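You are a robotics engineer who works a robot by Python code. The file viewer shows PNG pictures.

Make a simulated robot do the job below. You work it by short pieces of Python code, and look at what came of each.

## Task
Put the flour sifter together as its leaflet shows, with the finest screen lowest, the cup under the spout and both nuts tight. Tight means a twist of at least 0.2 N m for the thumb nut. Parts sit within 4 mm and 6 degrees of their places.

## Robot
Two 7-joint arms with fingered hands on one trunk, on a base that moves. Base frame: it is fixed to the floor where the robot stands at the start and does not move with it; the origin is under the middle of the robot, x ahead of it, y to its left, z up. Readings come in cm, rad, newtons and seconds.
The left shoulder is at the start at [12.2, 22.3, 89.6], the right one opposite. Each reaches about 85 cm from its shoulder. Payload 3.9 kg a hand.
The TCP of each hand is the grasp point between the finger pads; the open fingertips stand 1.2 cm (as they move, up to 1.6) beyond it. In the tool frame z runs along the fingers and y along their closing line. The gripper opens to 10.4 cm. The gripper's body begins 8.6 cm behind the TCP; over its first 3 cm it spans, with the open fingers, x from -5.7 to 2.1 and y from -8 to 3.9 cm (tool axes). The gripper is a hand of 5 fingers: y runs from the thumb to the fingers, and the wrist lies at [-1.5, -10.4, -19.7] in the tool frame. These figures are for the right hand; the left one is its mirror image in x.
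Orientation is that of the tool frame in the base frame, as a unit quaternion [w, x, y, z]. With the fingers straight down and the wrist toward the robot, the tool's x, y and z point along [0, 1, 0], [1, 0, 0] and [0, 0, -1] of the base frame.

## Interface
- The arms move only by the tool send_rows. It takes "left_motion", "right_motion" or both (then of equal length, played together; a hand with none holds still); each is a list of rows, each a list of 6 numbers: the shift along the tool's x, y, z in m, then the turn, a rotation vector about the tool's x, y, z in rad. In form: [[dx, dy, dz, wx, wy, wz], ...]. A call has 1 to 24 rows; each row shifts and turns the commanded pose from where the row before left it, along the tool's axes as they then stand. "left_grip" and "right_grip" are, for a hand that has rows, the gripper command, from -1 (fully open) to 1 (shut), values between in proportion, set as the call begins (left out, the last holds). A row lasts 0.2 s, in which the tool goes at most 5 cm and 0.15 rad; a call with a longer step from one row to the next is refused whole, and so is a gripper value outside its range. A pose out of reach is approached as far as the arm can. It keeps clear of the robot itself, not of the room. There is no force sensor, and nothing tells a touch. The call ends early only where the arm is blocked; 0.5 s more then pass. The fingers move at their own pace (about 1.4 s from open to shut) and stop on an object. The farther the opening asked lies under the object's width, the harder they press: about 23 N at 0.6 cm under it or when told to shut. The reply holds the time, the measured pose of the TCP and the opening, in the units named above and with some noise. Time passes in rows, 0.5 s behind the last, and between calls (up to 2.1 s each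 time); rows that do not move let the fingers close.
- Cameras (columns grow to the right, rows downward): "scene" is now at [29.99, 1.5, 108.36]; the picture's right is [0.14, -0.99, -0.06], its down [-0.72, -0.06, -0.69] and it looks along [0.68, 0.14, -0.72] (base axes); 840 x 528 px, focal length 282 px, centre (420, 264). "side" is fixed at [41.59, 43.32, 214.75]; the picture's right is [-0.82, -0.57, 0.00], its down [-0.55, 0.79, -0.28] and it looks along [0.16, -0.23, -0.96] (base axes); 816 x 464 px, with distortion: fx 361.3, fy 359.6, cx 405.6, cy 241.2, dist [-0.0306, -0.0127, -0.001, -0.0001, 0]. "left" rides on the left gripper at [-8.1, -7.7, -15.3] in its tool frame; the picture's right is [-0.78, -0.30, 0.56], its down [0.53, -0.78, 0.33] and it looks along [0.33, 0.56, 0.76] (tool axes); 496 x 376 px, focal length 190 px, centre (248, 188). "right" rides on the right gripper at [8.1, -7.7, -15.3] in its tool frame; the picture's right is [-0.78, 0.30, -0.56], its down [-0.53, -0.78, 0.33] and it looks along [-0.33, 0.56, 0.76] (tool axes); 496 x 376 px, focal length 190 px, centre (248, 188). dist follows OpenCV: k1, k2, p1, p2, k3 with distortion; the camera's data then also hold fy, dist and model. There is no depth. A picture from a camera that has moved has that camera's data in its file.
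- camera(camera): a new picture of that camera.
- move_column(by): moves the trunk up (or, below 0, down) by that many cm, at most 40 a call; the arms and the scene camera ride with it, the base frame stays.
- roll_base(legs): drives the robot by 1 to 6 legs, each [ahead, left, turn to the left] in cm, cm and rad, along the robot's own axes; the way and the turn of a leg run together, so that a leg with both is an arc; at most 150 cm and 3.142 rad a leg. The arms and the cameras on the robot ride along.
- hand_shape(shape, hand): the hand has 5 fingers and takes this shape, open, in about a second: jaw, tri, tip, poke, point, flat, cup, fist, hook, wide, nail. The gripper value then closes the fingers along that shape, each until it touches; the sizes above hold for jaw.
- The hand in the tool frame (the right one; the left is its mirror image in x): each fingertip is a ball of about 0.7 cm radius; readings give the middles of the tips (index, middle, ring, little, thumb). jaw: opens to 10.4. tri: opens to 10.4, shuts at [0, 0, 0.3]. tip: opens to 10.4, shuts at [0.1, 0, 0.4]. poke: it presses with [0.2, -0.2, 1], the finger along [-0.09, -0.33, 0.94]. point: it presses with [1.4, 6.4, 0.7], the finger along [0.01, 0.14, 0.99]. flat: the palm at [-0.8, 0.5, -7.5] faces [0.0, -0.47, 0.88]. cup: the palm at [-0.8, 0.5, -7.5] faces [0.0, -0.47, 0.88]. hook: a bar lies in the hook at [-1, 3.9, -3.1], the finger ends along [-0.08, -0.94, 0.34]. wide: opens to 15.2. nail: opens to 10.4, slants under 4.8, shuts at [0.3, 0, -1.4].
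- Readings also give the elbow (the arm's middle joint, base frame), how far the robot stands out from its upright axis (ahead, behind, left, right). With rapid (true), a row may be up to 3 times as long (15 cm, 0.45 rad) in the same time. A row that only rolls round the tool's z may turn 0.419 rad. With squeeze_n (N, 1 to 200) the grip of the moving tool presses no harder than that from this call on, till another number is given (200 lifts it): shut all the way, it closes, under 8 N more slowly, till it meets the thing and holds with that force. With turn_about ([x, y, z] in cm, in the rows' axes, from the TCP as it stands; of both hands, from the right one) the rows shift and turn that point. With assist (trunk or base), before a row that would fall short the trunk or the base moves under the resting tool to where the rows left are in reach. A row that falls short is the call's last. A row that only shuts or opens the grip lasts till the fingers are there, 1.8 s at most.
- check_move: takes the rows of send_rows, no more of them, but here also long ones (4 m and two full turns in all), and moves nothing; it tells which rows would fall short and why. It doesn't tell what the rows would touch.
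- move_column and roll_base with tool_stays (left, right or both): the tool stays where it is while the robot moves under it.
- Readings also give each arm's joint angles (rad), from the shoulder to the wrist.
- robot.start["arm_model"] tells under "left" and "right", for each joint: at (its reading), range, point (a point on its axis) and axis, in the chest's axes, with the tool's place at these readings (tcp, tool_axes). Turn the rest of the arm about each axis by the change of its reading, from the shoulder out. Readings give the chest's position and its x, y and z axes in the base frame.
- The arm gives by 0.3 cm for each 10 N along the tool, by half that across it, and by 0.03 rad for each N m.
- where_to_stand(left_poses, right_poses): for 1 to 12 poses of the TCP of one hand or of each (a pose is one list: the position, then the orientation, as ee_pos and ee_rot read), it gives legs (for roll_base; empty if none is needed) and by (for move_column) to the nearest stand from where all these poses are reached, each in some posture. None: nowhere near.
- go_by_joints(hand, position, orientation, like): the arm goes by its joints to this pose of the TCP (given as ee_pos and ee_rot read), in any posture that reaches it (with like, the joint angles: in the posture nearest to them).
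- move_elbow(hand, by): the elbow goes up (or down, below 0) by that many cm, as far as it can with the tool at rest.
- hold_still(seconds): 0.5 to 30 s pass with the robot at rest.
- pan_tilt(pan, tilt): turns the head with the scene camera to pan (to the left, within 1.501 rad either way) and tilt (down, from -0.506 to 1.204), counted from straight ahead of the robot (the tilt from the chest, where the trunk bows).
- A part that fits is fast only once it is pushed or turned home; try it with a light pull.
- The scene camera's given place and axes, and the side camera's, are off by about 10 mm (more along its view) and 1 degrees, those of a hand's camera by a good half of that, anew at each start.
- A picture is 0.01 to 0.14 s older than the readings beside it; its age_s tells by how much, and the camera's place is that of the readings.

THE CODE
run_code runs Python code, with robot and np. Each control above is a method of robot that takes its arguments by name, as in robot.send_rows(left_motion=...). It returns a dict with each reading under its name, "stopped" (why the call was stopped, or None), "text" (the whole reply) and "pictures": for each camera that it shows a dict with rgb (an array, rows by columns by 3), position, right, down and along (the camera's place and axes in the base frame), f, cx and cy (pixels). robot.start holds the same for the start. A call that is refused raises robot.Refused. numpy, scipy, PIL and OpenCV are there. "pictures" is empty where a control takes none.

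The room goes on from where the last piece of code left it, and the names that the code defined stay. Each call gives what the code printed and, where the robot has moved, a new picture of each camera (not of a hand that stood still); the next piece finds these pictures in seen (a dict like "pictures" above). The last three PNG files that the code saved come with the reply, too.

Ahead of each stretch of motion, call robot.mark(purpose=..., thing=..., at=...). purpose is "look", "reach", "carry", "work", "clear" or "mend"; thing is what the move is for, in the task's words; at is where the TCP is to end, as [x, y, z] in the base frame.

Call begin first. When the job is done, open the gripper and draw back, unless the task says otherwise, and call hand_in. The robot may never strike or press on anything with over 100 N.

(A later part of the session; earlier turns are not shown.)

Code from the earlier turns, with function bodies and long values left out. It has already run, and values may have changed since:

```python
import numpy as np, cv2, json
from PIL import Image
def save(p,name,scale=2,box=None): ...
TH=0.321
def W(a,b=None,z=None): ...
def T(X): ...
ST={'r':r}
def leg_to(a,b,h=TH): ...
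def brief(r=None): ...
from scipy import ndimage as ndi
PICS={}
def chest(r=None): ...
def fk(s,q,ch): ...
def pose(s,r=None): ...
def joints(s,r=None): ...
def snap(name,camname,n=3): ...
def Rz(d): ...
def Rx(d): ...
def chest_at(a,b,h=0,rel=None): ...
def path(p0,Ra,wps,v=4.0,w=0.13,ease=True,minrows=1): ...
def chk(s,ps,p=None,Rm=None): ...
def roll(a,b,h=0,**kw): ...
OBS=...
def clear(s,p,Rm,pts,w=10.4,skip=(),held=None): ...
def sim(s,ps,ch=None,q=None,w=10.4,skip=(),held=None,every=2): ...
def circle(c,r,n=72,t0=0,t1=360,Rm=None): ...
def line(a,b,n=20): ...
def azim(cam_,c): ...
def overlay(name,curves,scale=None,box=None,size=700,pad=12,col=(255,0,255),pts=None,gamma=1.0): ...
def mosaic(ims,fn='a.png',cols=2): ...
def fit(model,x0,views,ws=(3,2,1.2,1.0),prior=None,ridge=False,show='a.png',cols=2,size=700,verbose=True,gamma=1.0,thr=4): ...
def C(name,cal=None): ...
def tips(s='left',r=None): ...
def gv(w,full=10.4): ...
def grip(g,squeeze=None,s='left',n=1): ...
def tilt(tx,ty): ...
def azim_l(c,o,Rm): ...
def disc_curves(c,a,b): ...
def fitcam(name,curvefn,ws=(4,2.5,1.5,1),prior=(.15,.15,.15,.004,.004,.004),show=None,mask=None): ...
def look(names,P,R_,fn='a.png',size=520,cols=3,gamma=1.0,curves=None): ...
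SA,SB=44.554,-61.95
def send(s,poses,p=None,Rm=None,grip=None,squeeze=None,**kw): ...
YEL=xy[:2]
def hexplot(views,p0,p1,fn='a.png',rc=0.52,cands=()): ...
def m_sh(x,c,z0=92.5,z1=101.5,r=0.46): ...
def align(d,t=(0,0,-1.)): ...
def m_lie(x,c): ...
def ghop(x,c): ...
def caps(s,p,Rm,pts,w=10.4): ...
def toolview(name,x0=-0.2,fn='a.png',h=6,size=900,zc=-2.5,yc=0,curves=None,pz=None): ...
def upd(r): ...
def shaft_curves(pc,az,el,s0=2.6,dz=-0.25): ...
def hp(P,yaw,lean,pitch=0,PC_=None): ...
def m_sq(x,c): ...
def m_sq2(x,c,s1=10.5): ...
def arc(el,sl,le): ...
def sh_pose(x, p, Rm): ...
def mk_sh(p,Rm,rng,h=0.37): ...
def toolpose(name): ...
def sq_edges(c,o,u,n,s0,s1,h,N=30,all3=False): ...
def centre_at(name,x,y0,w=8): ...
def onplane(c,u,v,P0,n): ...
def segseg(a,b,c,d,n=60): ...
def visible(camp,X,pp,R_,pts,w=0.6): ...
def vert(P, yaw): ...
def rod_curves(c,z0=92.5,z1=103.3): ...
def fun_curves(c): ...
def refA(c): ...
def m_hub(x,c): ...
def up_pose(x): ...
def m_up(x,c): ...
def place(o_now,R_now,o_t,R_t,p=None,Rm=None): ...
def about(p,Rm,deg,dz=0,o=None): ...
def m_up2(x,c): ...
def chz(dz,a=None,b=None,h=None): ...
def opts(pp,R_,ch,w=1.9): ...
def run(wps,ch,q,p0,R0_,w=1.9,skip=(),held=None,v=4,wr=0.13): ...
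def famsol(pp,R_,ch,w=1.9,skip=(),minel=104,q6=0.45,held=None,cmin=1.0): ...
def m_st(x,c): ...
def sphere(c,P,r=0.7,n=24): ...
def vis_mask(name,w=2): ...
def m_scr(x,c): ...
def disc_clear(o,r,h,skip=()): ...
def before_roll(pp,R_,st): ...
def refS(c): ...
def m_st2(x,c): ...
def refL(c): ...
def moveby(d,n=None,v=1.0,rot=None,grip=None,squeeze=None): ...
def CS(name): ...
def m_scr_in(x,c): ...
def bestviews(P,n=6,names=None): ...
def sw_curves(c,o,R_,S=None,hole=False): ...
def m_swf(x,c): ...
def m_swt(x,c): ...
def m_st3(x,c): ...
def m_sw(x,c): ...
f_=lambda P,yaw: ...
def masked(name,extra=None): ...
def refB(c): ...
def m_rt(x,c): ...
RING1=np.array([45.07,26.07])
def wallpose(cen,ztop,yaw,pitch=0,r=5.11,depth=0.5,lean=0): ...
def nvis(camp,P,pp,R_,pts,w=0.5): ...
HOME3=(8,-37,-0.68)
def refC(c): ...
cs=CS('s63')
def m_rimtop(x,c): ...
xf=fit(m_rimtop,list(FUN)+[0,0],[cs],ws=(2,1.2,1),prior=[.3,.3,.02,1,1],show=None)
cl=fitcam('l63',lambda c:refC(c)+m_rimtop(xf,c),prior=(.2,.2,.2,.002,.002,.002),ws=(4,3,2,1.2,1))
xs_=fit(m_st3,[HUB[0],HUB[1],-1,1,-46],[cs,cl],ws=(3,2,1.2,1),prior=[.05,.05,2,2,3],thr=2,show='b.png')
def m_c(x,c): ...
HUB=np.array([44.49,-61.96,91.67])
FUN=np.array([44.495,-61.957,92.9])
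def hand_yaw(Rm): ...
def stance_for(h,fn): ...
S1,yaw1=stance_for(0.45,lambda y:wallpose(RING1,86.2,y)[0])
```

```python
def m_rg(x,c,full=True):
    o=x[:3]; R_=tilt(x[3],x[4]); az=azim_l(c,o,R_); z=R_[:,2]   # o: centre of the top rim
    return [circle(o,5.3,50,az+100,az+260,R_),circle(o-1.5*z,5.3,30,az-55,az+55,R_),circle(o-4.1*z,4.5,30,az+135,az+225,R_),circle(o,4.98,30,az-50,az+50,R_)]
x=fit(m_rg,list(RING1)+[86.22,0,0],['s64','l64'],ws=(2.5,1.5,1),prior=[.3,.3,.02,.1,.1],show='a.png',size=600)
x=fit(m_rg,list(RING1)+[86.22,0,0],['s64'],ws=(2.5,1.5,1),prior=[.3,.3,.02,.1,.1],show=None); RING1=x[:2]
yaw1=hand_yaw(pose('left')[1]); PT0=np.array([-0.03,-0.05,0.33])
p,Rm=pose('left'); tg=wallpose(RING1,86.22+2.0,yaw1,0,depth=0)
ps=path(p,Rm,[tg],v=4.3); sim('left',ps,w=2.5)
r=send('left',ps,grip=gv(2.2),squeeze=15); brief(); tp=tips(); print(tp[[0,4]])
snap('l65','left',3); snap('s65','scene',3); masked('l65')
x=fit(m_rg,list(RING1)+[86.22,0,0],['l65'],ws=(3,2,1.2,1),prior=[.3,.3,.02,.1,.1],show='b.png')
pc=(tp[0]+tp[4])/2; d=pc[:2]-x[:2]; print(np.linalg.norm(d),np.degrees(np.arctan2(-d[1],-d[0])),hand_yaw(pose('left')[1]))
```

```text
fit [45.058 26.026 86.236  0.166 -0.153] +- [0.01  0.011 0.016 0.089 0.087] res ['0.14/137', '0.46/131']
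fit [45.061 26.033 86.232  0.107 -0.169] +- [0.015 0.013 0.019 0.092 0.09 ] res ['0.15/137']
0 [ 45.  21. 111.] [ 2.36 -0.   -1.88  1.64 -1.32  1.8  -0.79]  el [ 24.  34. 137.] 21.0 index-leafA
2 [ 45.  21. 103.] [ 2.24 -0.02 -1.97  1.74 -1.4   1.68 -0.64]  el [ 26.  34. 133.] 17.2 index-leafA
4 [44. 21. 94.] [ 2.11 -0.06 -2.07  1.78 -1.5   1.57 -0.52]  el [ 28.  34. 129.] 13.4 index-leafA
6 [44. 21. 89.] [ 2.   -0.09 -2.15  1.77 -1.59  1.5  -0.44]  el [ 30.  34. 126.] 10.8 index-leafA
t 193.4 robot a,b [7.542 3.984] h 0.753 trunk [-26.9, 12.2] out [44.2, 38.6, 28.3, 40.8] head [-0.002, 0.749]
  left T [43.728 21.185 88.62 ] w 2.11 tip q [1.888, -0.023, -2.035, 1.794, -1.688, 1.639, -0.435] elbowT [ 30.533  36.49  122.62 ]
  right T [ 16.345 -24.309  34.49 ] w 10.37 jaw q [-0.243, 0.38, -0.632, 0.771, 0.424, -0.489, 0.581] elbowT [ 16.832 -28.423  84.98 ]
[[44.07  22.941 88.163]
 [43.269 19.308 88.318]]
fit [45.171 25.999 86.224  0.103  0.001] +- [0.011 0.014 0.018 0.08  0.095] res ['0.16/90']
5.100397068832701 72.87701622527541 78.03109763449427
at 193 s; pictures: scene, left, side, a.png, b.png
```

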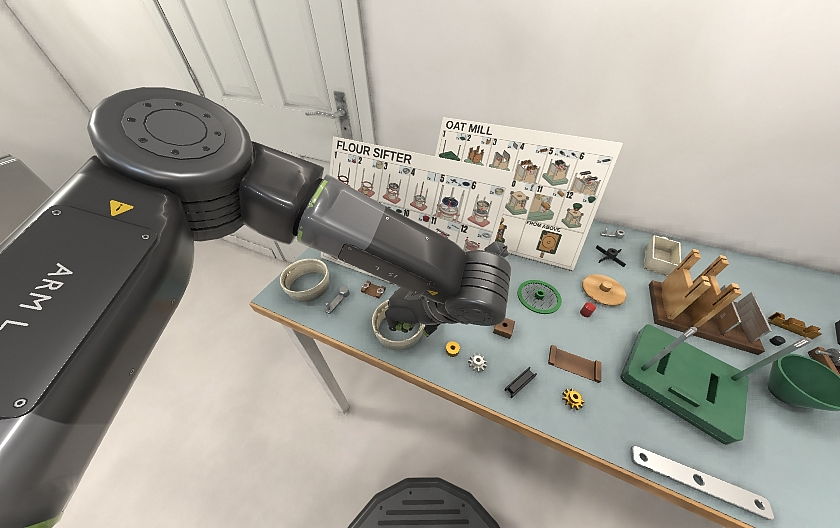

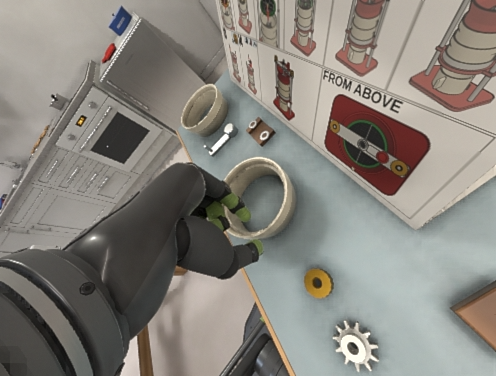

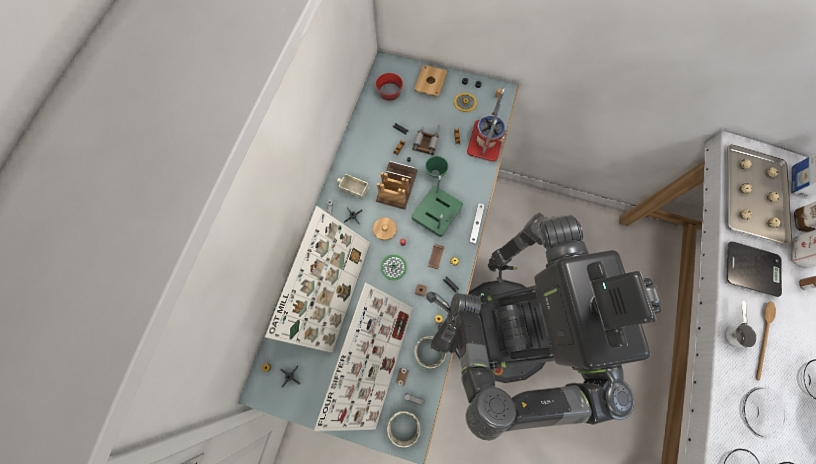

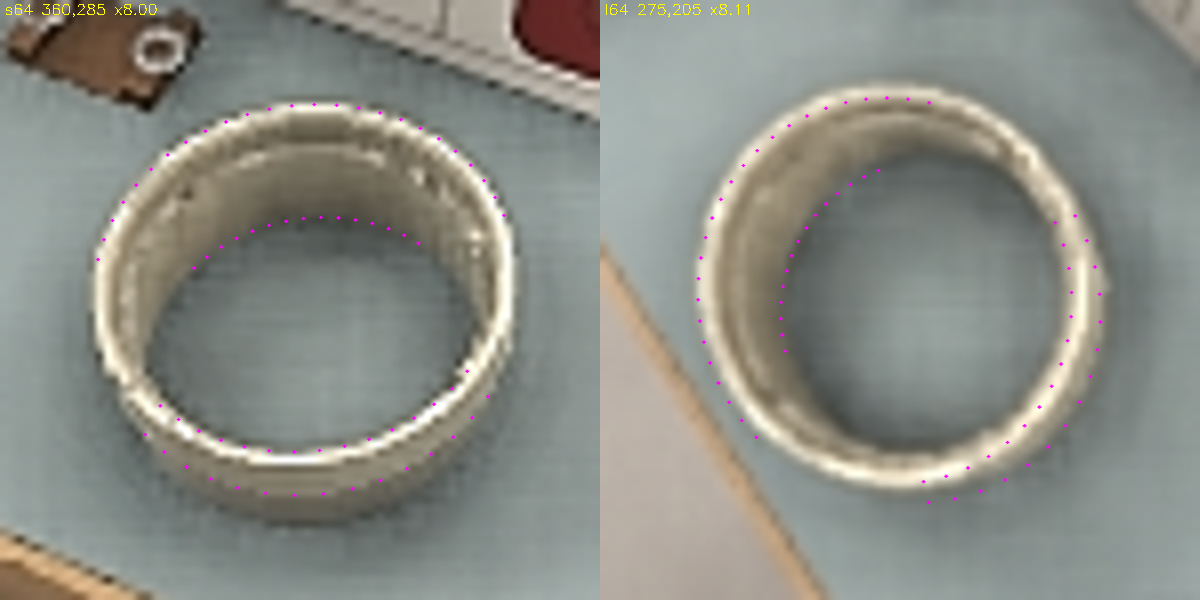

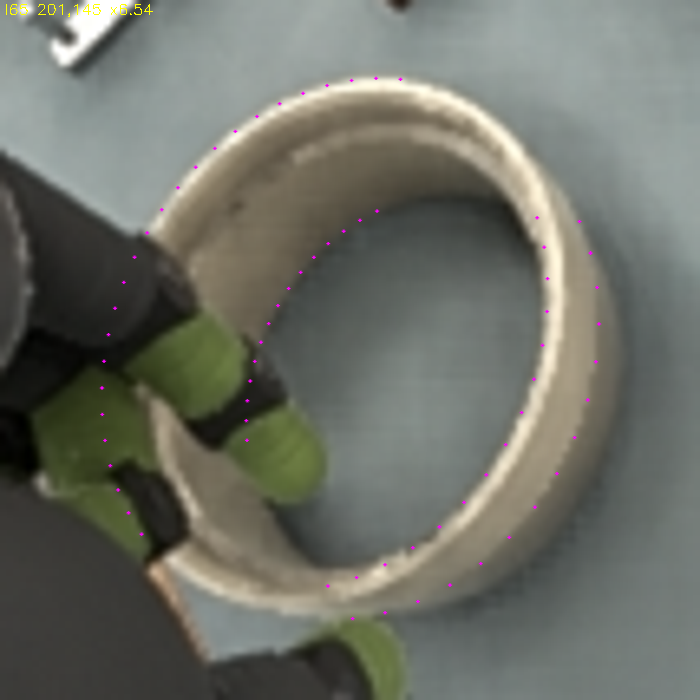

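```python
p,Rm=pose('left'); yw=hand_yaw(Rm); tgt=np.r_[x[:2]-4.95*Rz(yw)[:2,0],85.67]; d=tgt-pc; print(d)
r=send('left',[(p+d*[0.9,0.9,0.45],Rm),(p+d*[1,1,0.83],Rm),(p+d,Rm)]); print(tips()[[0,4]])
r=grip(1,15); print(tips()[[0,4]])
robot.mark(purpose='carry',thing='ring',at=W(39.5,-63.2,96).tolist())
p,Rm=pose('left'); R1=Rm@Rx(-2); R2=Rm@Rx(-4)
r=send('left',[(p,Rm),(p,Rm),(p+[0,0,0.5],Rm),(p+[0,0,1.6],R1),(p+[0,0,3.0],R2)]); print(r['left_width'],r['left_fingertips'],tips()[[0,4]])
snap('l66','left',3); snap('s66','scene',3); masked('l66')
x=fit(m_rg,list(x[:2])+[89.0,0,0],['l66'],ws=(6,4,2,1.2,1),prior=[.5,.5,.5,8,8],show='b.png')
save(PICS['l65'],'c.png',6,(300,50,460,230))
```

```text
[ 0.475  0.032 -2.57 ]
[[44.594 22.967 85.473]
 [43.794 19.334 85.628]]
width 0.0 [[-0.04, 0.56, 0.39], [0.87, -0.35, -4.87], [2.52, -0.68, -5.53], [3.55, -0.77, -6.16], [-0.04, -0.74, 0.3]]
[[44.347 21.885 85.718]
 [44.078 20.614 85.813]]
0.0 [[-0.1, 0.7, 0.33], [0.76, -0.19, -5.89], [2.55, -0.54, -6.52], [3.82, -0.61, -7.07], [0.18, -0.52, 0.28]] [[44.474 21.945 88.686]
 [43.949 20.808 88.657]]
fit [45.766 26.326 88.452 -7.256  5.428] +- [0.015 0.12  0.219 0.425 1.09 ] res ['0.11/48']
at 198 s; pictures: scene, left, side, b.png, c.png
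```

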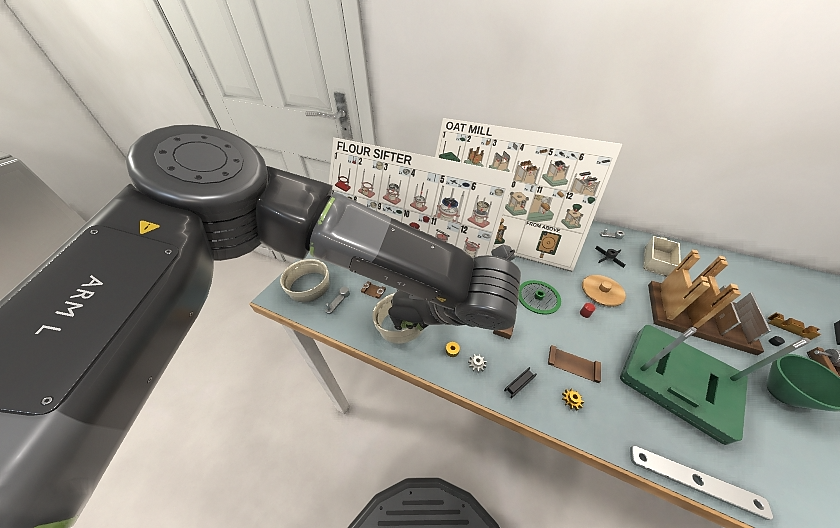

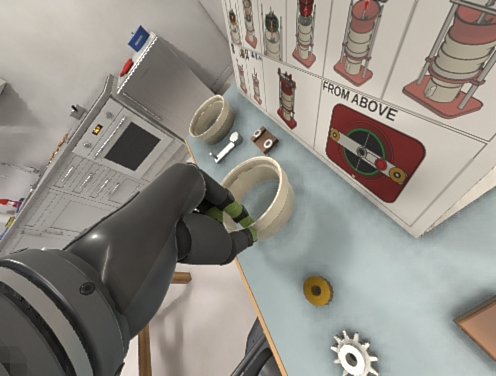

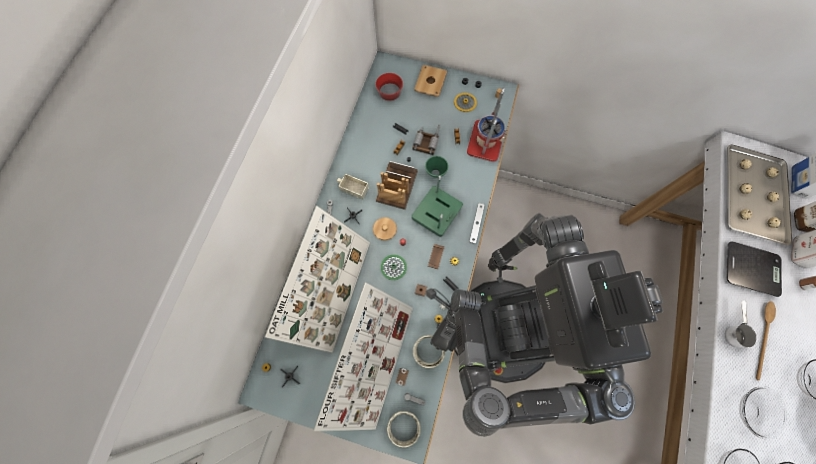

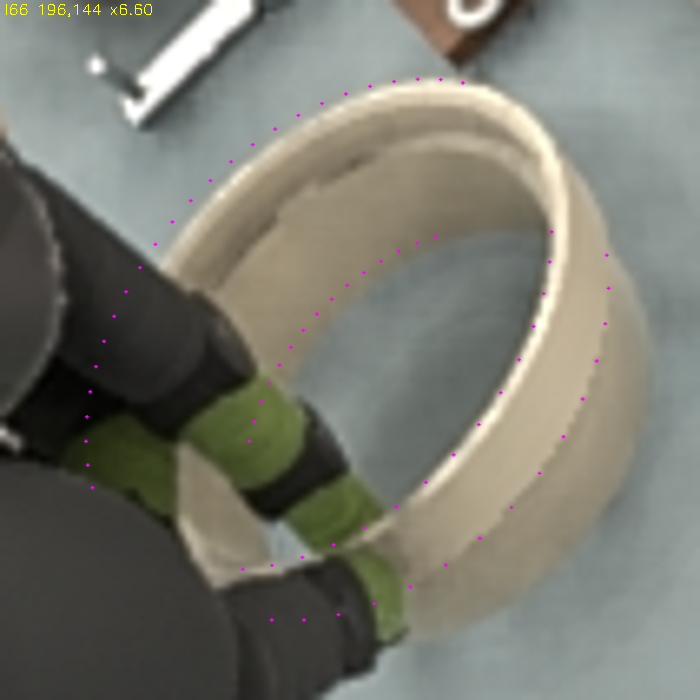

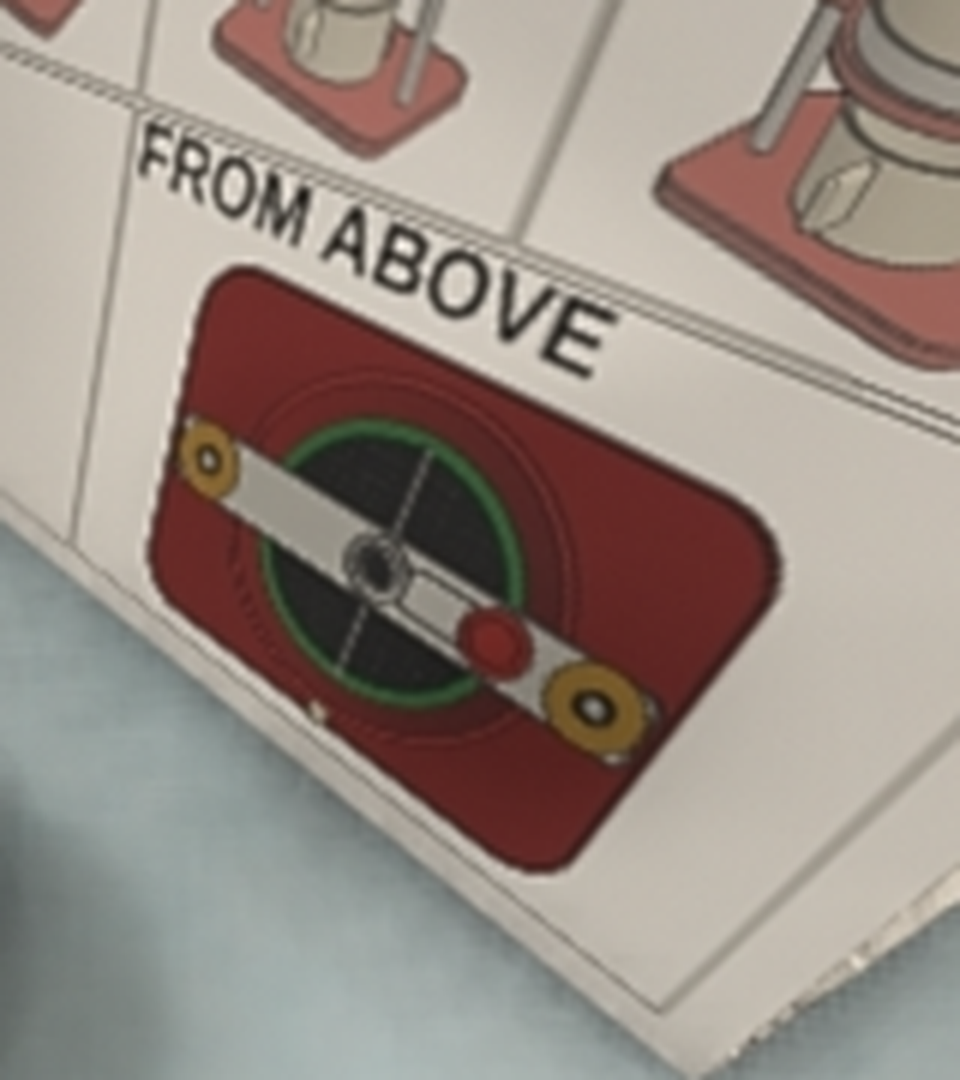

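```python
import inspect,time
brief()
snap('s70','scene',4); snap('l70','left',4); snap('d70','side',4)
p,Rm=pose('left'); print(p,Rm.round(3)); print(tips().round(2))
look(['s70','l70','d70'],[45.5,25.5,87],9,size=640)
Image.fromarray(PICS['l70']['rgb']).resize((992,752),Image.BICUBIC).save('b.png')
```

```text
t 197.6 robot a,b [7.542 3.984] h 0.753 trunk [-26.9, 12.2] out [44.3, 38.5, 28.2, 40.6] head [-0.002, 0.749]
  left T [44.227 21.262 88.97 ] w 0.0 tip q [1.796, -0.024, -1.962, 1.763, -1.78, 1.794, -0.445] elbowT [ 30.953  36.614 120.4  ]
  right T [ 16.317 -24.268  34.46 ] w 10.37 jaw q [-0.237, 0.374, -0.632, 0.757, 0.429, -0.483, 0.572] elbowT [ 17.031 -28.109  85.   ]
[44.227 21.262 88.97 ] [[-0.979  0.205  0.015]
 [ 0.205  0.977  0.062]
 [-0.002  0.064 -0.998]]
[[44.47 21.95 88.69]
 [43.36 20.87 94.83]
 [41.53 20.85 95.44]
 [40.26 21.01 95.98]
 [43.95 20.81 88.66]]
at 198 s; pictures: a.png, b.png
```

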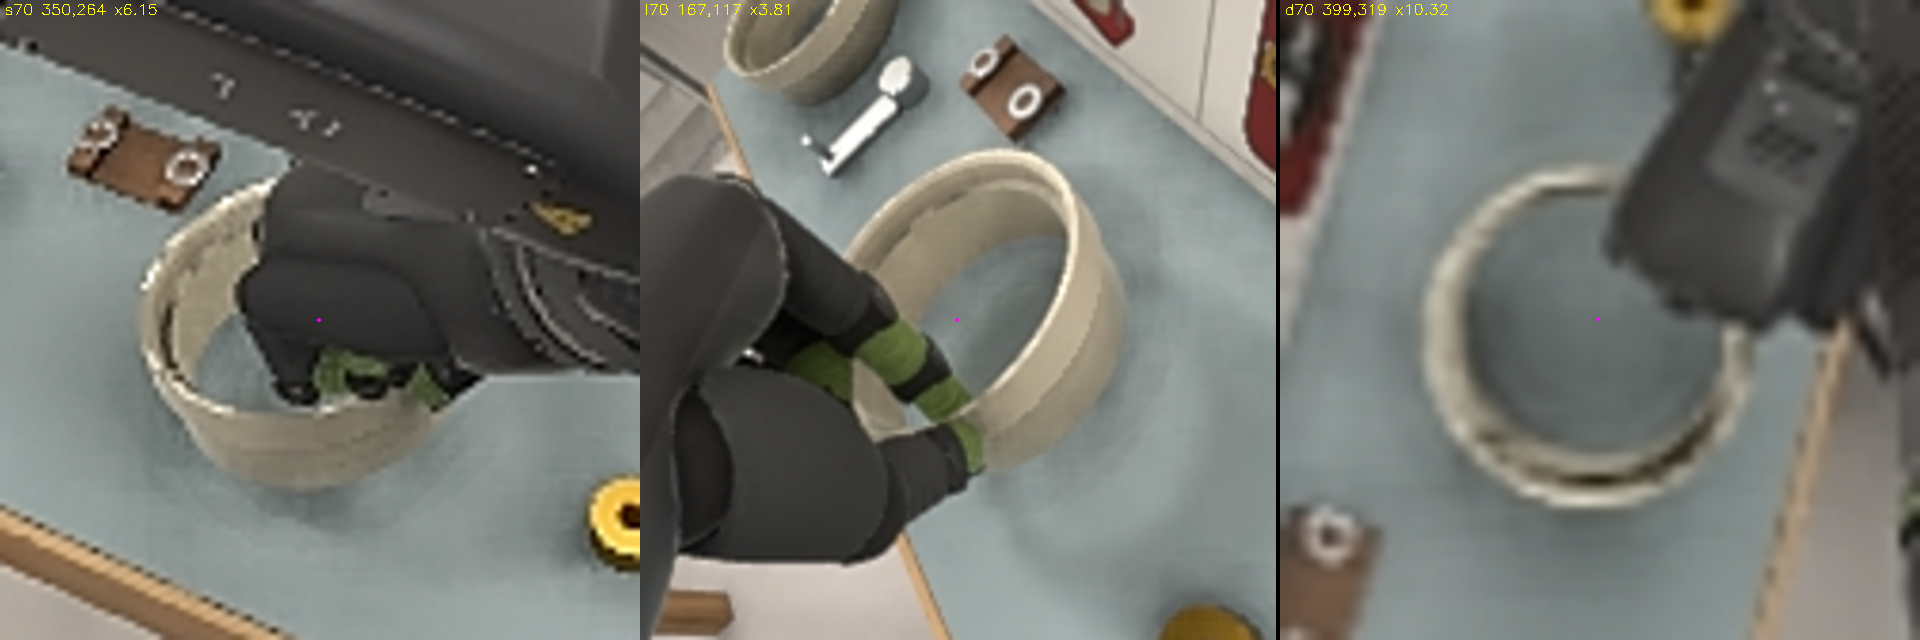

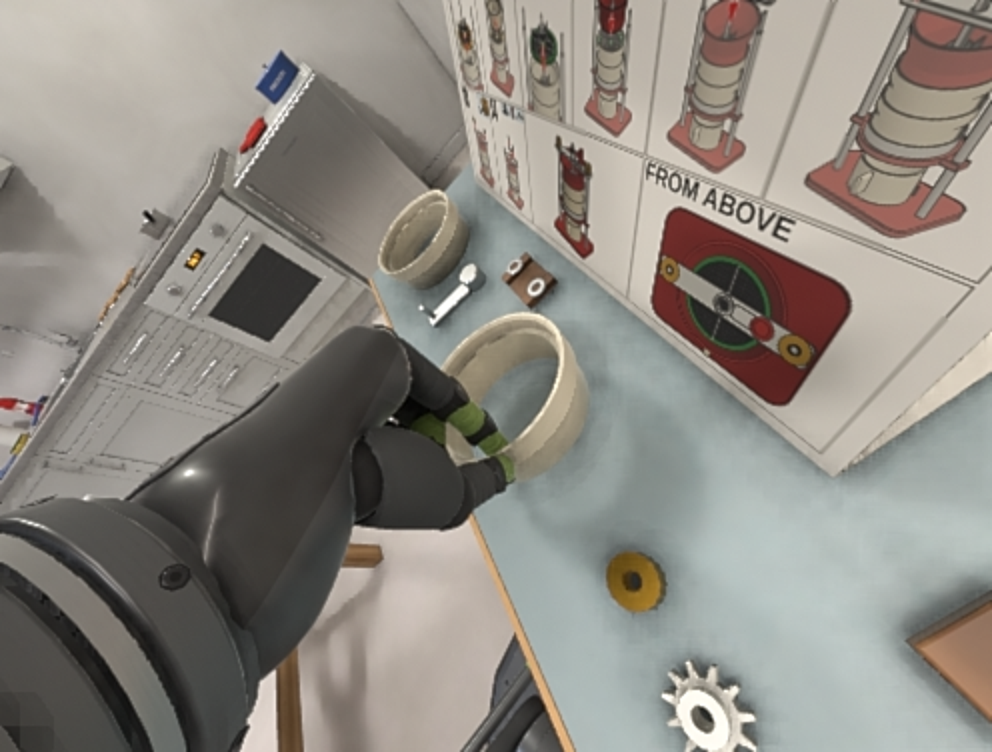

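```python
def nodark(name,thr=85,dil=3):
    rgb=PICS[name]['rgb'].astype(int); g=rgb.mean(2)
    m=(g<thr)|((rgb[...,1]-rgb[...,2]>35)&(rgb[...,1]-rgb[...,0]>8))
    m=ndi.binary_opening(m,iterations=1); m=ndi.binary_dilation(m,iterations=dil); PICS[name]['mask']=m; return m
nodark('s70'); nodark('l70'); 
def m_rg2(x,c):
    o=x[:3]; R_=tilt(x[3],x[4]); az=azim_l(c,o,R_); z=R_[:,2]
    return [circle(o,5.3,70,az+75,az+285,R_),circle(o-4.1*z,4.82,40,az-65,az+65,R_),circle(o-4.1*z,4.5,30,az+135,az+225,R_),circle(o,4.98,30,az-50,az+50,R_)]
x0=[45.4,26.3,88.4,-6,3]
mosaic([overlay(c,m_rg2(np.array(x0),c),size=800) for c in (CS('s70'),C('l70'))],'b.png',2)
xs=fit(m_rg2,x0,[CS('s70')],ws=(4,3,2,1.2,1),prior=[1,1,1,8,8],show='c.png',size=800)
xl=fit(m_rg2,x0,[C('l70')],ws=(4,3,2,1.2,1),prior=[1,1,1,8,8],show='a.png',size=800)
```

```text
fit [45.835 26.358 87.954 -9.977  3.045] +- [0.078 0.059 0.166 0.502 0.337] res ['0.15/77']
fit [45.816 26.348 88.264 -9.042  4.067] +- [0.011 0.025 0.035 0.131 0.22 ] res ['0.13/106']
at 198 s; pictures: b.png, c.png, a.png
```

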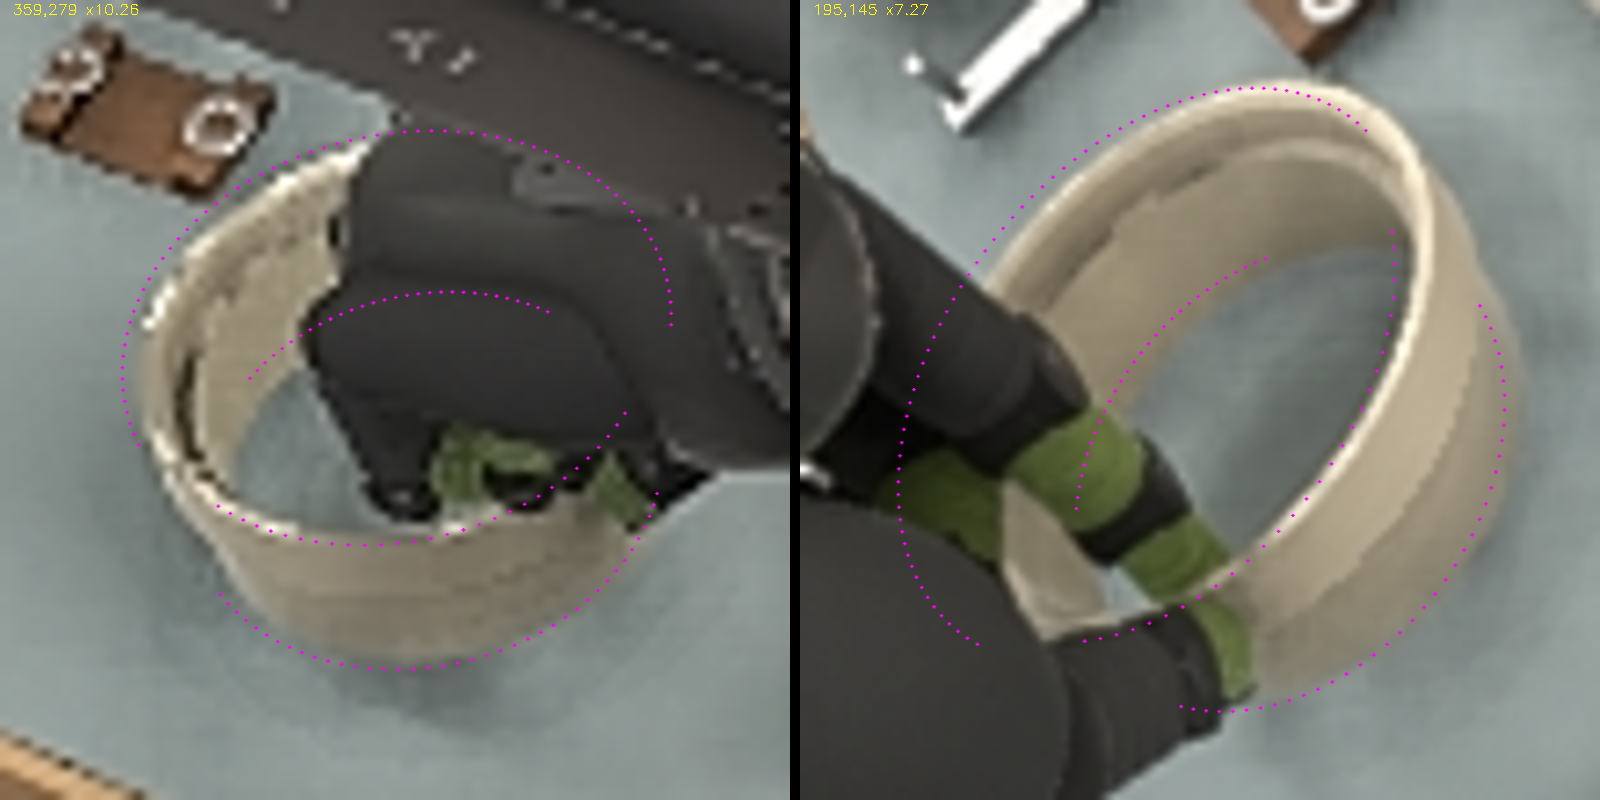

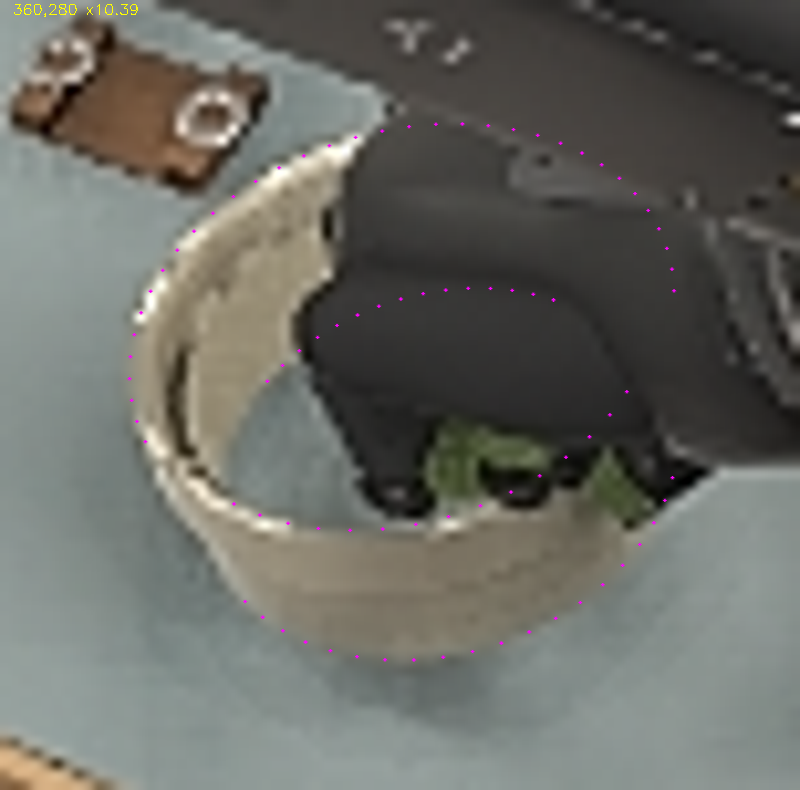

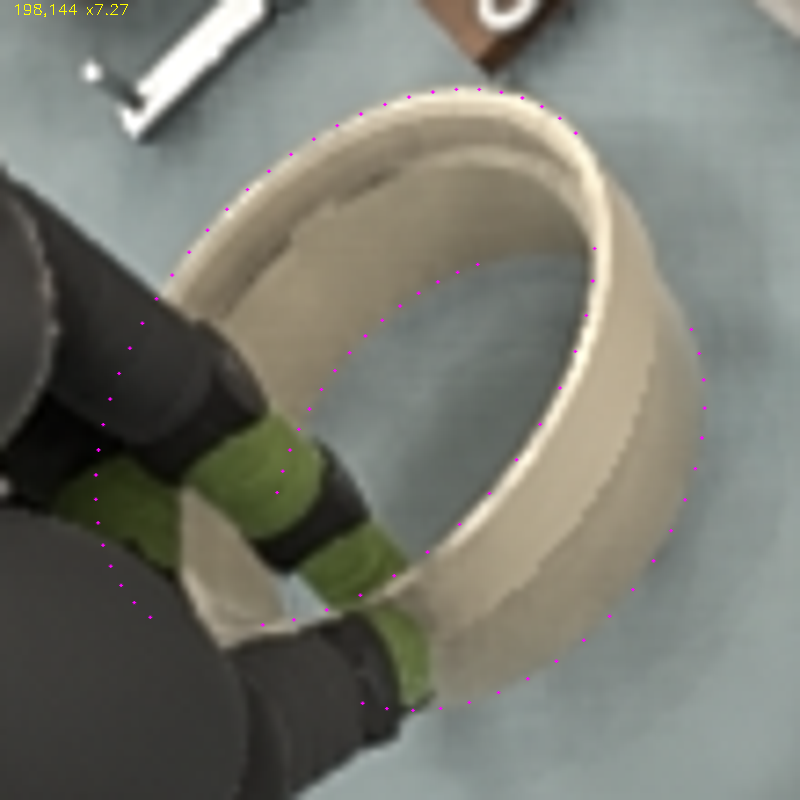

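```python
p,Rm=pose('left')
o_now=np.array([45.82,26.35,88.15]); Rr=tilt(-9.3,3.7)
RREL=(Rm.T@(o_now-p),Rm.T@Rr)
def ring_pose(o_t,yaw,RREL_=None):
    oo,RR=RREL if RREL_ is None else RREL_
    # hand rotation that makes the ring level with hand yaw as wanted
    Rh=RR.T
    for i in range(3): Rh=Rz(yaw-hand_yaw(Rh))@Rh
    return np.array(o_t,float)-Rh@oo,Rh
print(hand_yaw(Rm))
ch3=chest_at(*HOME3)
for yaw in (5,14,22,30):
  for z in (113.3,96.25):
    pp,R_=ring_pose([HUB[0],HUB[1],z],yaw); print(yaw,z,pp.round(1),famsol(pp,R_,ch3,w=0.4,skip=('funnel',),cmin=-5))
pp,R_=ring_pose([HUB[0],HUB[1],113.3],14); print(R_.round(3))
pb,Rb=before_roll(pp,R_,HOME3); print(pb,hand_yaw(Rb),pb+Rb@RREL[0])
print([k if not isinstance(k,(list,tuple)) else k[0] for k in OBS][:60])
```

```text
78.14879654958779
5 113.3 [ 39.1 -61.9 113.2] (0.34, array([ 2.58, -0.05, -1.97,  1.78, -1.33,  1.67, -0.84]), array([ 37., -36., 141.]), '6.0 index-shaft')
5 96.25 [ 39.1 -61.9  96.1] (0.26, array([ 2.09, -0.11, -2.02,  1.89, -1.69,  1.74, -0.47]), array([ 43., -44., 129.]), '2.1 index-shaft')
14 113.3 [ 39.2 -62.7 113.2] (0.27, array([ 2.56, -0.13, -2.01,  1.65, -1.24,  1.74, -0.79]), array([ 35., -38., 141.]), '6.0 index-shaft')
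14 96.25 [ 39.2 -62.7  96.1] (0.22, array([ 2.11, -0.19, -2.05,  1.75, -1.56,  1.75, -0.43]), array([ 41., -45., 129.]), '2.1 index-shaft')
22 113.3 [ 39.3 -63.5 113.2] (0.2, array([ 2.55, -0.2 , -2.06,  1.52, -1.16,  1.79, -0.76]), array([ 34., -40., 140.]), '6.0 index-shaft')
22 96.25 [ 39.3 -63.5  96.1] (0.18, array([ 2.07, -0.22, -2.05,  1.63, -1.5 ,  1.82, -0.4 ]), array([ 41., -46., 128.]), '2.1 index-shaft')
30 113.3 [ 39.6 -64.2 113.2] (0.13, array([ 2.53, -0.27, -2.12,  1.39, -1.08,  1.85, -0.73]), array([ 33., -42., 139.]), '6.0 index-shaft')
30 96.25 [ 39.6 -64.2  96.1] (0.13, array([ 2.02, -0.25, -2.05,  1.5 , -1.44,  1.88, -0.37]), array([ 40., -47., 127.]), '2.1 index-shaft')
[[-0.234  0.943  0.235]
 [ 0.972  0.235  0.025]
 [-0.031  0.234 -0.972]]
[ 44.403  20.521 113.183] 77.71290681854755 [ 46.081  25.646 113.3  ]
['rodL', 'rodR', 'sring', 'grodR', 'grodL', 'gbase', 'rack', 'ghopper', 'rollers', 'tray', 'hopper', 'funnel', 'leafA', 'leafB', 'shaft']
at 198 s; pictures: none, as the robot has not moved
```

```python
p,Rm=pose('left')
pp,R_=ring_pose([HUB[0],HUB[1],113.6],12); pb,Rb=before_roll(pp,R_,HOME3)
ps=path(p,Rm,[(pb,Rb)],v=2.6,w=0.05); print(len(ps)); sim('left',ps,w=0.4,every=3); print(chk('left',ps))
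```

```text
11
0 [44. 21. 90.] [ 1.82 -0.03 -1.95  1.75 -1.76  1.81 -0.46]  el [ 31.  36. 121.] 11.6 index-leafA
3 [44. 21. 98.] [ 1.95 -0.02 -1.85  1.78 -1.68  1.91 -0.51]  el [ 30.  36. 125.] 15.2 index-leafA
6 [ 44.  21. 105.] [ 2.08 -0.02 -1.76  1.76 -1.6   2.   -0.6 ]  el [ 28.  35. 129.] 18.9 index-leafA
9 [ 44.  21. 112.] [ 2.28 -0.03 -1.75  1.69 -1.5   2.01 -0.72]  el [ 25.  33. 135.] 22.6 index-leafA
10 [ 44.  21. 113.] [ 2.31 -0.04 -1.75  1.68 -1.48  2.01 -0.75]  el [ 25.  33. 136.] 23.2 index-leafA
every row is in reach
at 198 s; pictures: scene, side
```

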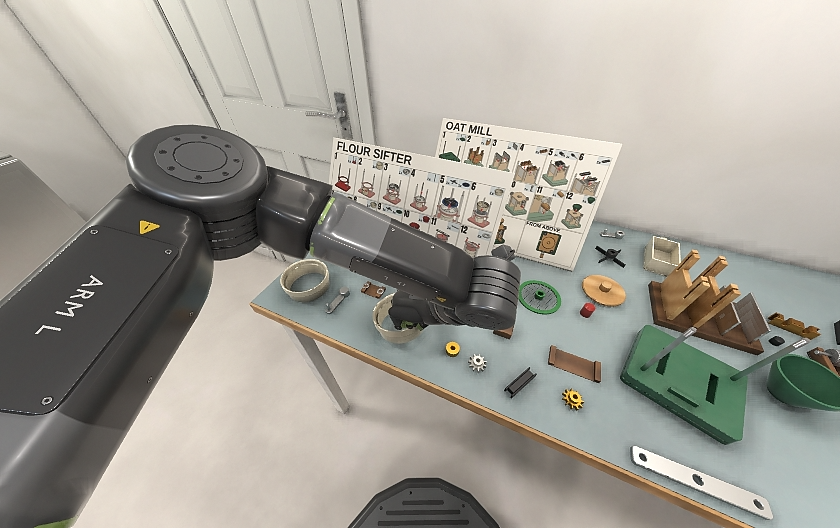

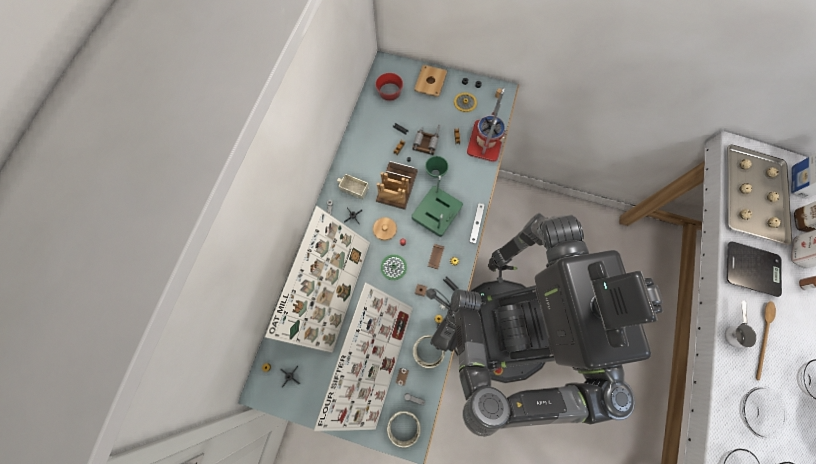

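```python
robot.mark(purpose='carry',thing='ring',at=W(*ring_pose([HUB[0],HUB[1],96.25],12)[0]).tolist())
r=send('left',ps[:4]); print(r['stopped']); brief()
snap('l71','left',3); nodark('l71')
p,Rm=pose('left'); o=p+Rm@RREL[0]; Rr=Rm@RREL[1]
def txy(R_): 
    z=R_[:,2]; return [np.degrees(np.arctan2(-z[1],z[2])),np.degrees(np.arctan2(z[0],z[2]))]
print(o,txy(Rr))
xl=fit(m_rg2,np.r_[o,txy(Rr)],[C('l71')],ws=(3,2,1.2,1),prior=[1,1,1,8,8],show='a.png',size=700)
```

```text
None
t 199.0 robot a,b [7.542 3.984] h 0.753 trunk [-26.9, 12.2] out [43.8, 38.5, 27.9, 40.6] head [-0.002, 0.749]
  left T [44.202 20.901 97.61 ] w 0.0 tip q [1.972, -0.03, -1.866, 1.792, -1.655, 1.895, -0.497] elbowT [ 29.724  35.8   125.75 ]
  right T [ 16.336 -24.274  34.47 ] w 10.37 jaw q [-0.236, 0.374, -0.634, 0.752, 0.431, -0.48, 0.569] elbowT [ 17.211 -28.074  85.4  ]
[45.894 26.004 97.167] [np.float64(-5.492895213610688), np.float64(2.365694956453747)]
fit [45.915 26.103 97.025 -5.105  2.273] +- [0.011 0.024 0.031 0.132 0.241] res ['0.15/112']
at 199 s; pictures: scene, left, side, a.png
```

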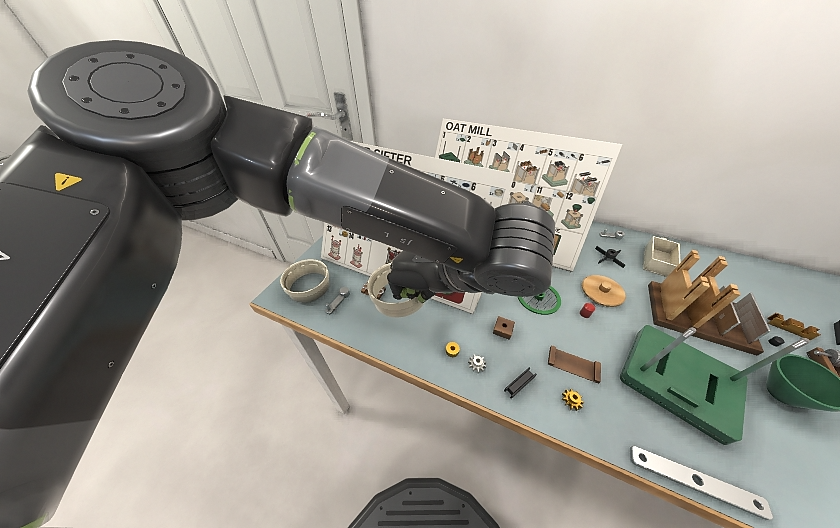

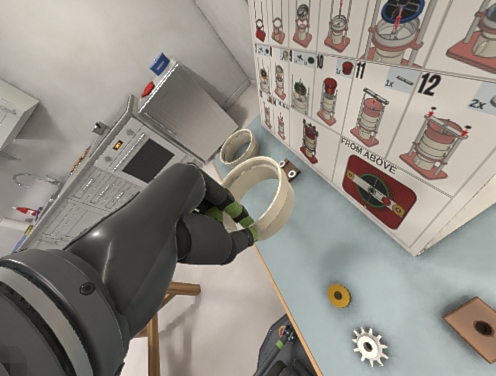

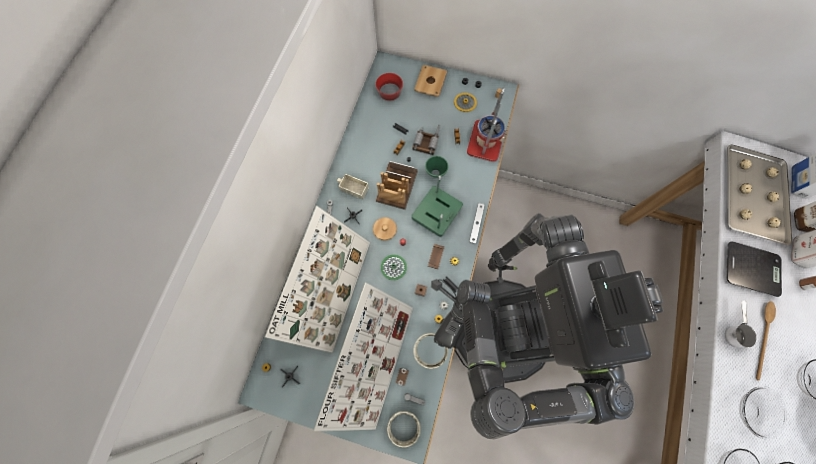

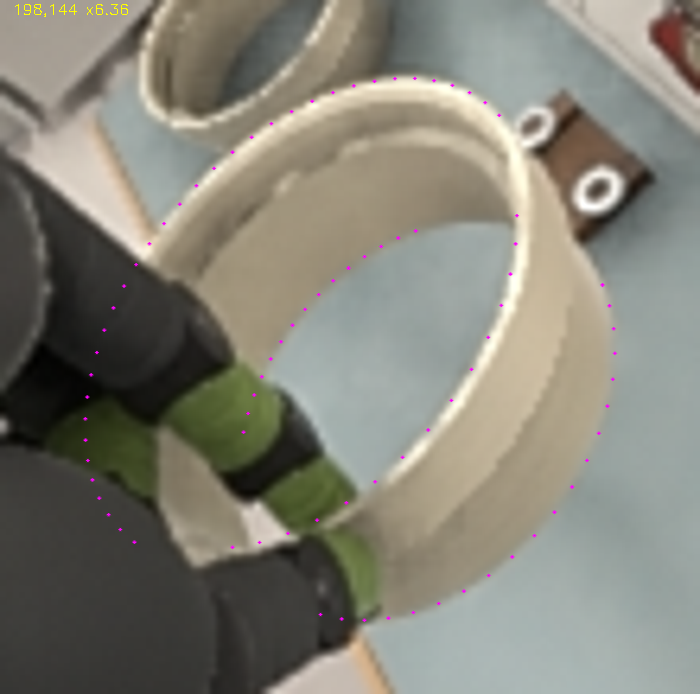

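```python
p,Rm=pose('left'); ps=path(p,Rm,[(pb,Rb)],v=3.0,w=0.06); r=send('left',ps); print(r['stopped']); brief()
def sweep(st,held_o=None,hr=5.3,hh=4.1,w=0.4,n=11):
    x,y,h=ST['r']['robot x, y, heading']; L=leg_to(st[0],st[1],TH+st[2]); q=joints('left'); c0=chest(); p,Rm=pose('left')
    out=[]
    for t in np.linspace(0,1,n):
        # arc with constant twist
        th=L[2]*t
        if abs(L[2])>1e-6:
            A=np.array([[np.sin(th),-(1-np.cos(th))],[1-np.cos(th),np.sin(th)]])/L[2]; d=A@np.array(L[:2])
        else: d=np.array(L[:2])*t
        X=np.array([x,y])+np.array([[np.cos(h),-np.sin(h)],[np.sin(h),np.cos(h)]])@d; a,b=T([X[0],X[1],0])[:2]
        c1=chest_at(a,b,h+th-TH); D=c1[1]@c0[1].T; pp=c1[0]+D@(p-c0[0]); R_=D@Rm; pts=fk('left',q,c1)[2]
        s='(%.0f,%.0f,%.2f) tcp %s %.1f %s-%s'%((a,b,h+th-TH,pp.round(0))+clear('left',pp,R_,pts,w)[0])
        if held_o is not None: s+='  held %.1f %s'%disc_clear(pp+R_@held_o-[0,0,hh],hr,hh)
        print(s)
    print('leg',L)
sweep(HOME3,RREL[0])
```

```text
None
t 201.5 robot a,b [7.542 3.984] h 0.753 trunk [-26.9, 12.2] out [43.1, 38.5, 27.7, 40.7] head [-0.002, 0.749]
  left T [ 44.383  20.778 113.55 ] w 0.0 tip q [2.344, -0.023, -1.77, 1.696, -1.459, 1.972, -0.747] elbowT [ 24.018  33.25  136.53 ]
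  right T [ 16.313 -24.309  34.47 ] w 10.37 jaw q [-0.239, 0.375, -0.632, 0.761, 0.428, -0.483, 0.572] elbowT [ 17.025 -27.97   85.03 ]
(8,4,0.43) tcp [ 44.  21. 114.] 23.1 index-leafA  held 15.9 leafA
(10,0,0.32) tcp [ 48.  13. 114.] 19.6 index-leafA  held 12.1 leafA
(11,-4,0.21) tcp [ 51.   5. 114.] 19.0 index-leafA  held 9.8 leafA
(13,-8,0.10) tcp [ 53.  -4. 114.] 18.8 thumb-grodL  held 12.7 leafA
(13,-12,-0.01) tcp [ 54. -13. 114.] 14.2 thumb-grodL  held 11.7 grodL
(14,-16,-0.12) tcp [ 54. -22. 114.] 13.9 thumb-grodL  held 10.7 grodL
(13,-21,-0.24) tcp [ 53. -30. 114.] 14.5 thumb-grodR  held 10.7 grodR
(13,-25,-0.35) tcp [ 51. -39. 114.] 16.4 thumb-rodL  held 10.7 grodR
(12,-29,-0.46) tcp [ 48. -47. 114.] 8.8 thumb-rodL  held 7.4 rodL
(10,-33,-0.57) tcp [ 44. -55. 114.] 5.2 thumb-rodL  held 2.4 rodL
(8,-37,-0.68) tcp [ 39. -63. 114.] 6.1 index-shaft  held 1.6 shaft
leg [5.818438873784803, -42.78297772597098, -1.112]
at 201 s; pictures: scene, left, side
```

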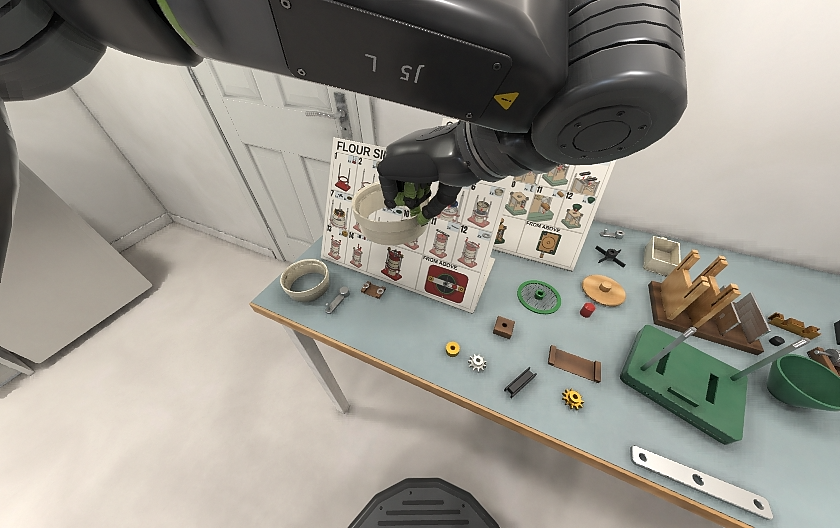

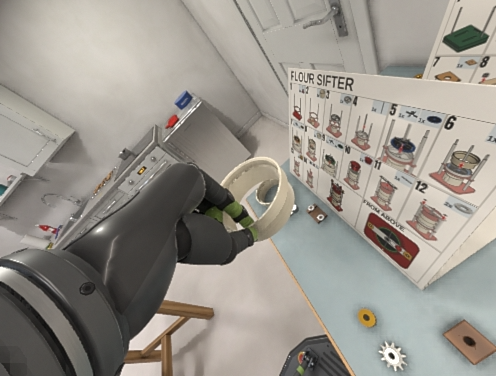

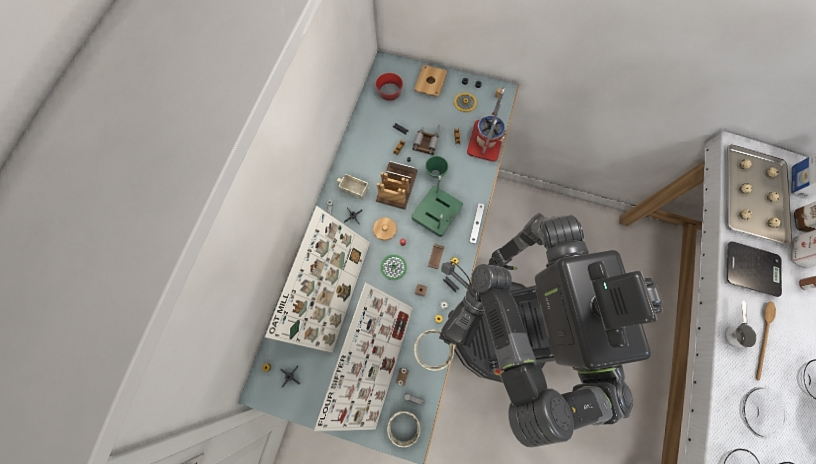

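```python
snap('s72','scene',5); snap('l72','left',4)
r=roll(*HOME3); print(r['stopped']); brief()
snap('s73','scene',4); snap('l73','left',3); nodark('l73'); nodark('s73')
p,Rm=pose('left'); o=p+Rm@RREL[0]; Rr=Rm@RREL[1]; print(o,txy(Rr))
xl=fit(m_rg2,np.r_[o,txy(Rr)],[C('l73')],ws=(3,2,1.2,1),prior=[1,1,1,8,8],show='a.png',size=700)
```

```text
None
t 204.7 robot a,b [  8.073 -37.113] h -0.34 trunk [-26.9, 12.2] out [43.1, 38.5, 27.8, 40.6] head [-0.002, 0.749]
  left T [ 40.034 -62.061 113.64 ] w 0.0 tip q [2.344, -0.019, -1.77, 1.698, -1.459, 1.972, -0.747] elbowT [ 42.286 -38.488 136.48 ]
  right T [-12.9   -57.939  34.49 ] w 10.37 jaw q [-0.239, 0.375, -0.63, 0.763, 0.426, -0.485, 0.576] elbowT [-15.997 -60.155  85.27 ]
[ 45.389 -61.418 113.71 ] [np.float64(-0.2866361396766056), np.float64(0.46212691889810814)]
fit [ 45.417 -61.09  113.603  -1.066   1.548] +- [0.028 0.019 0.038 0.241 0.265] res ['0.15/90']
at 205 s; pictures: scene, right, left, side, a.png
```

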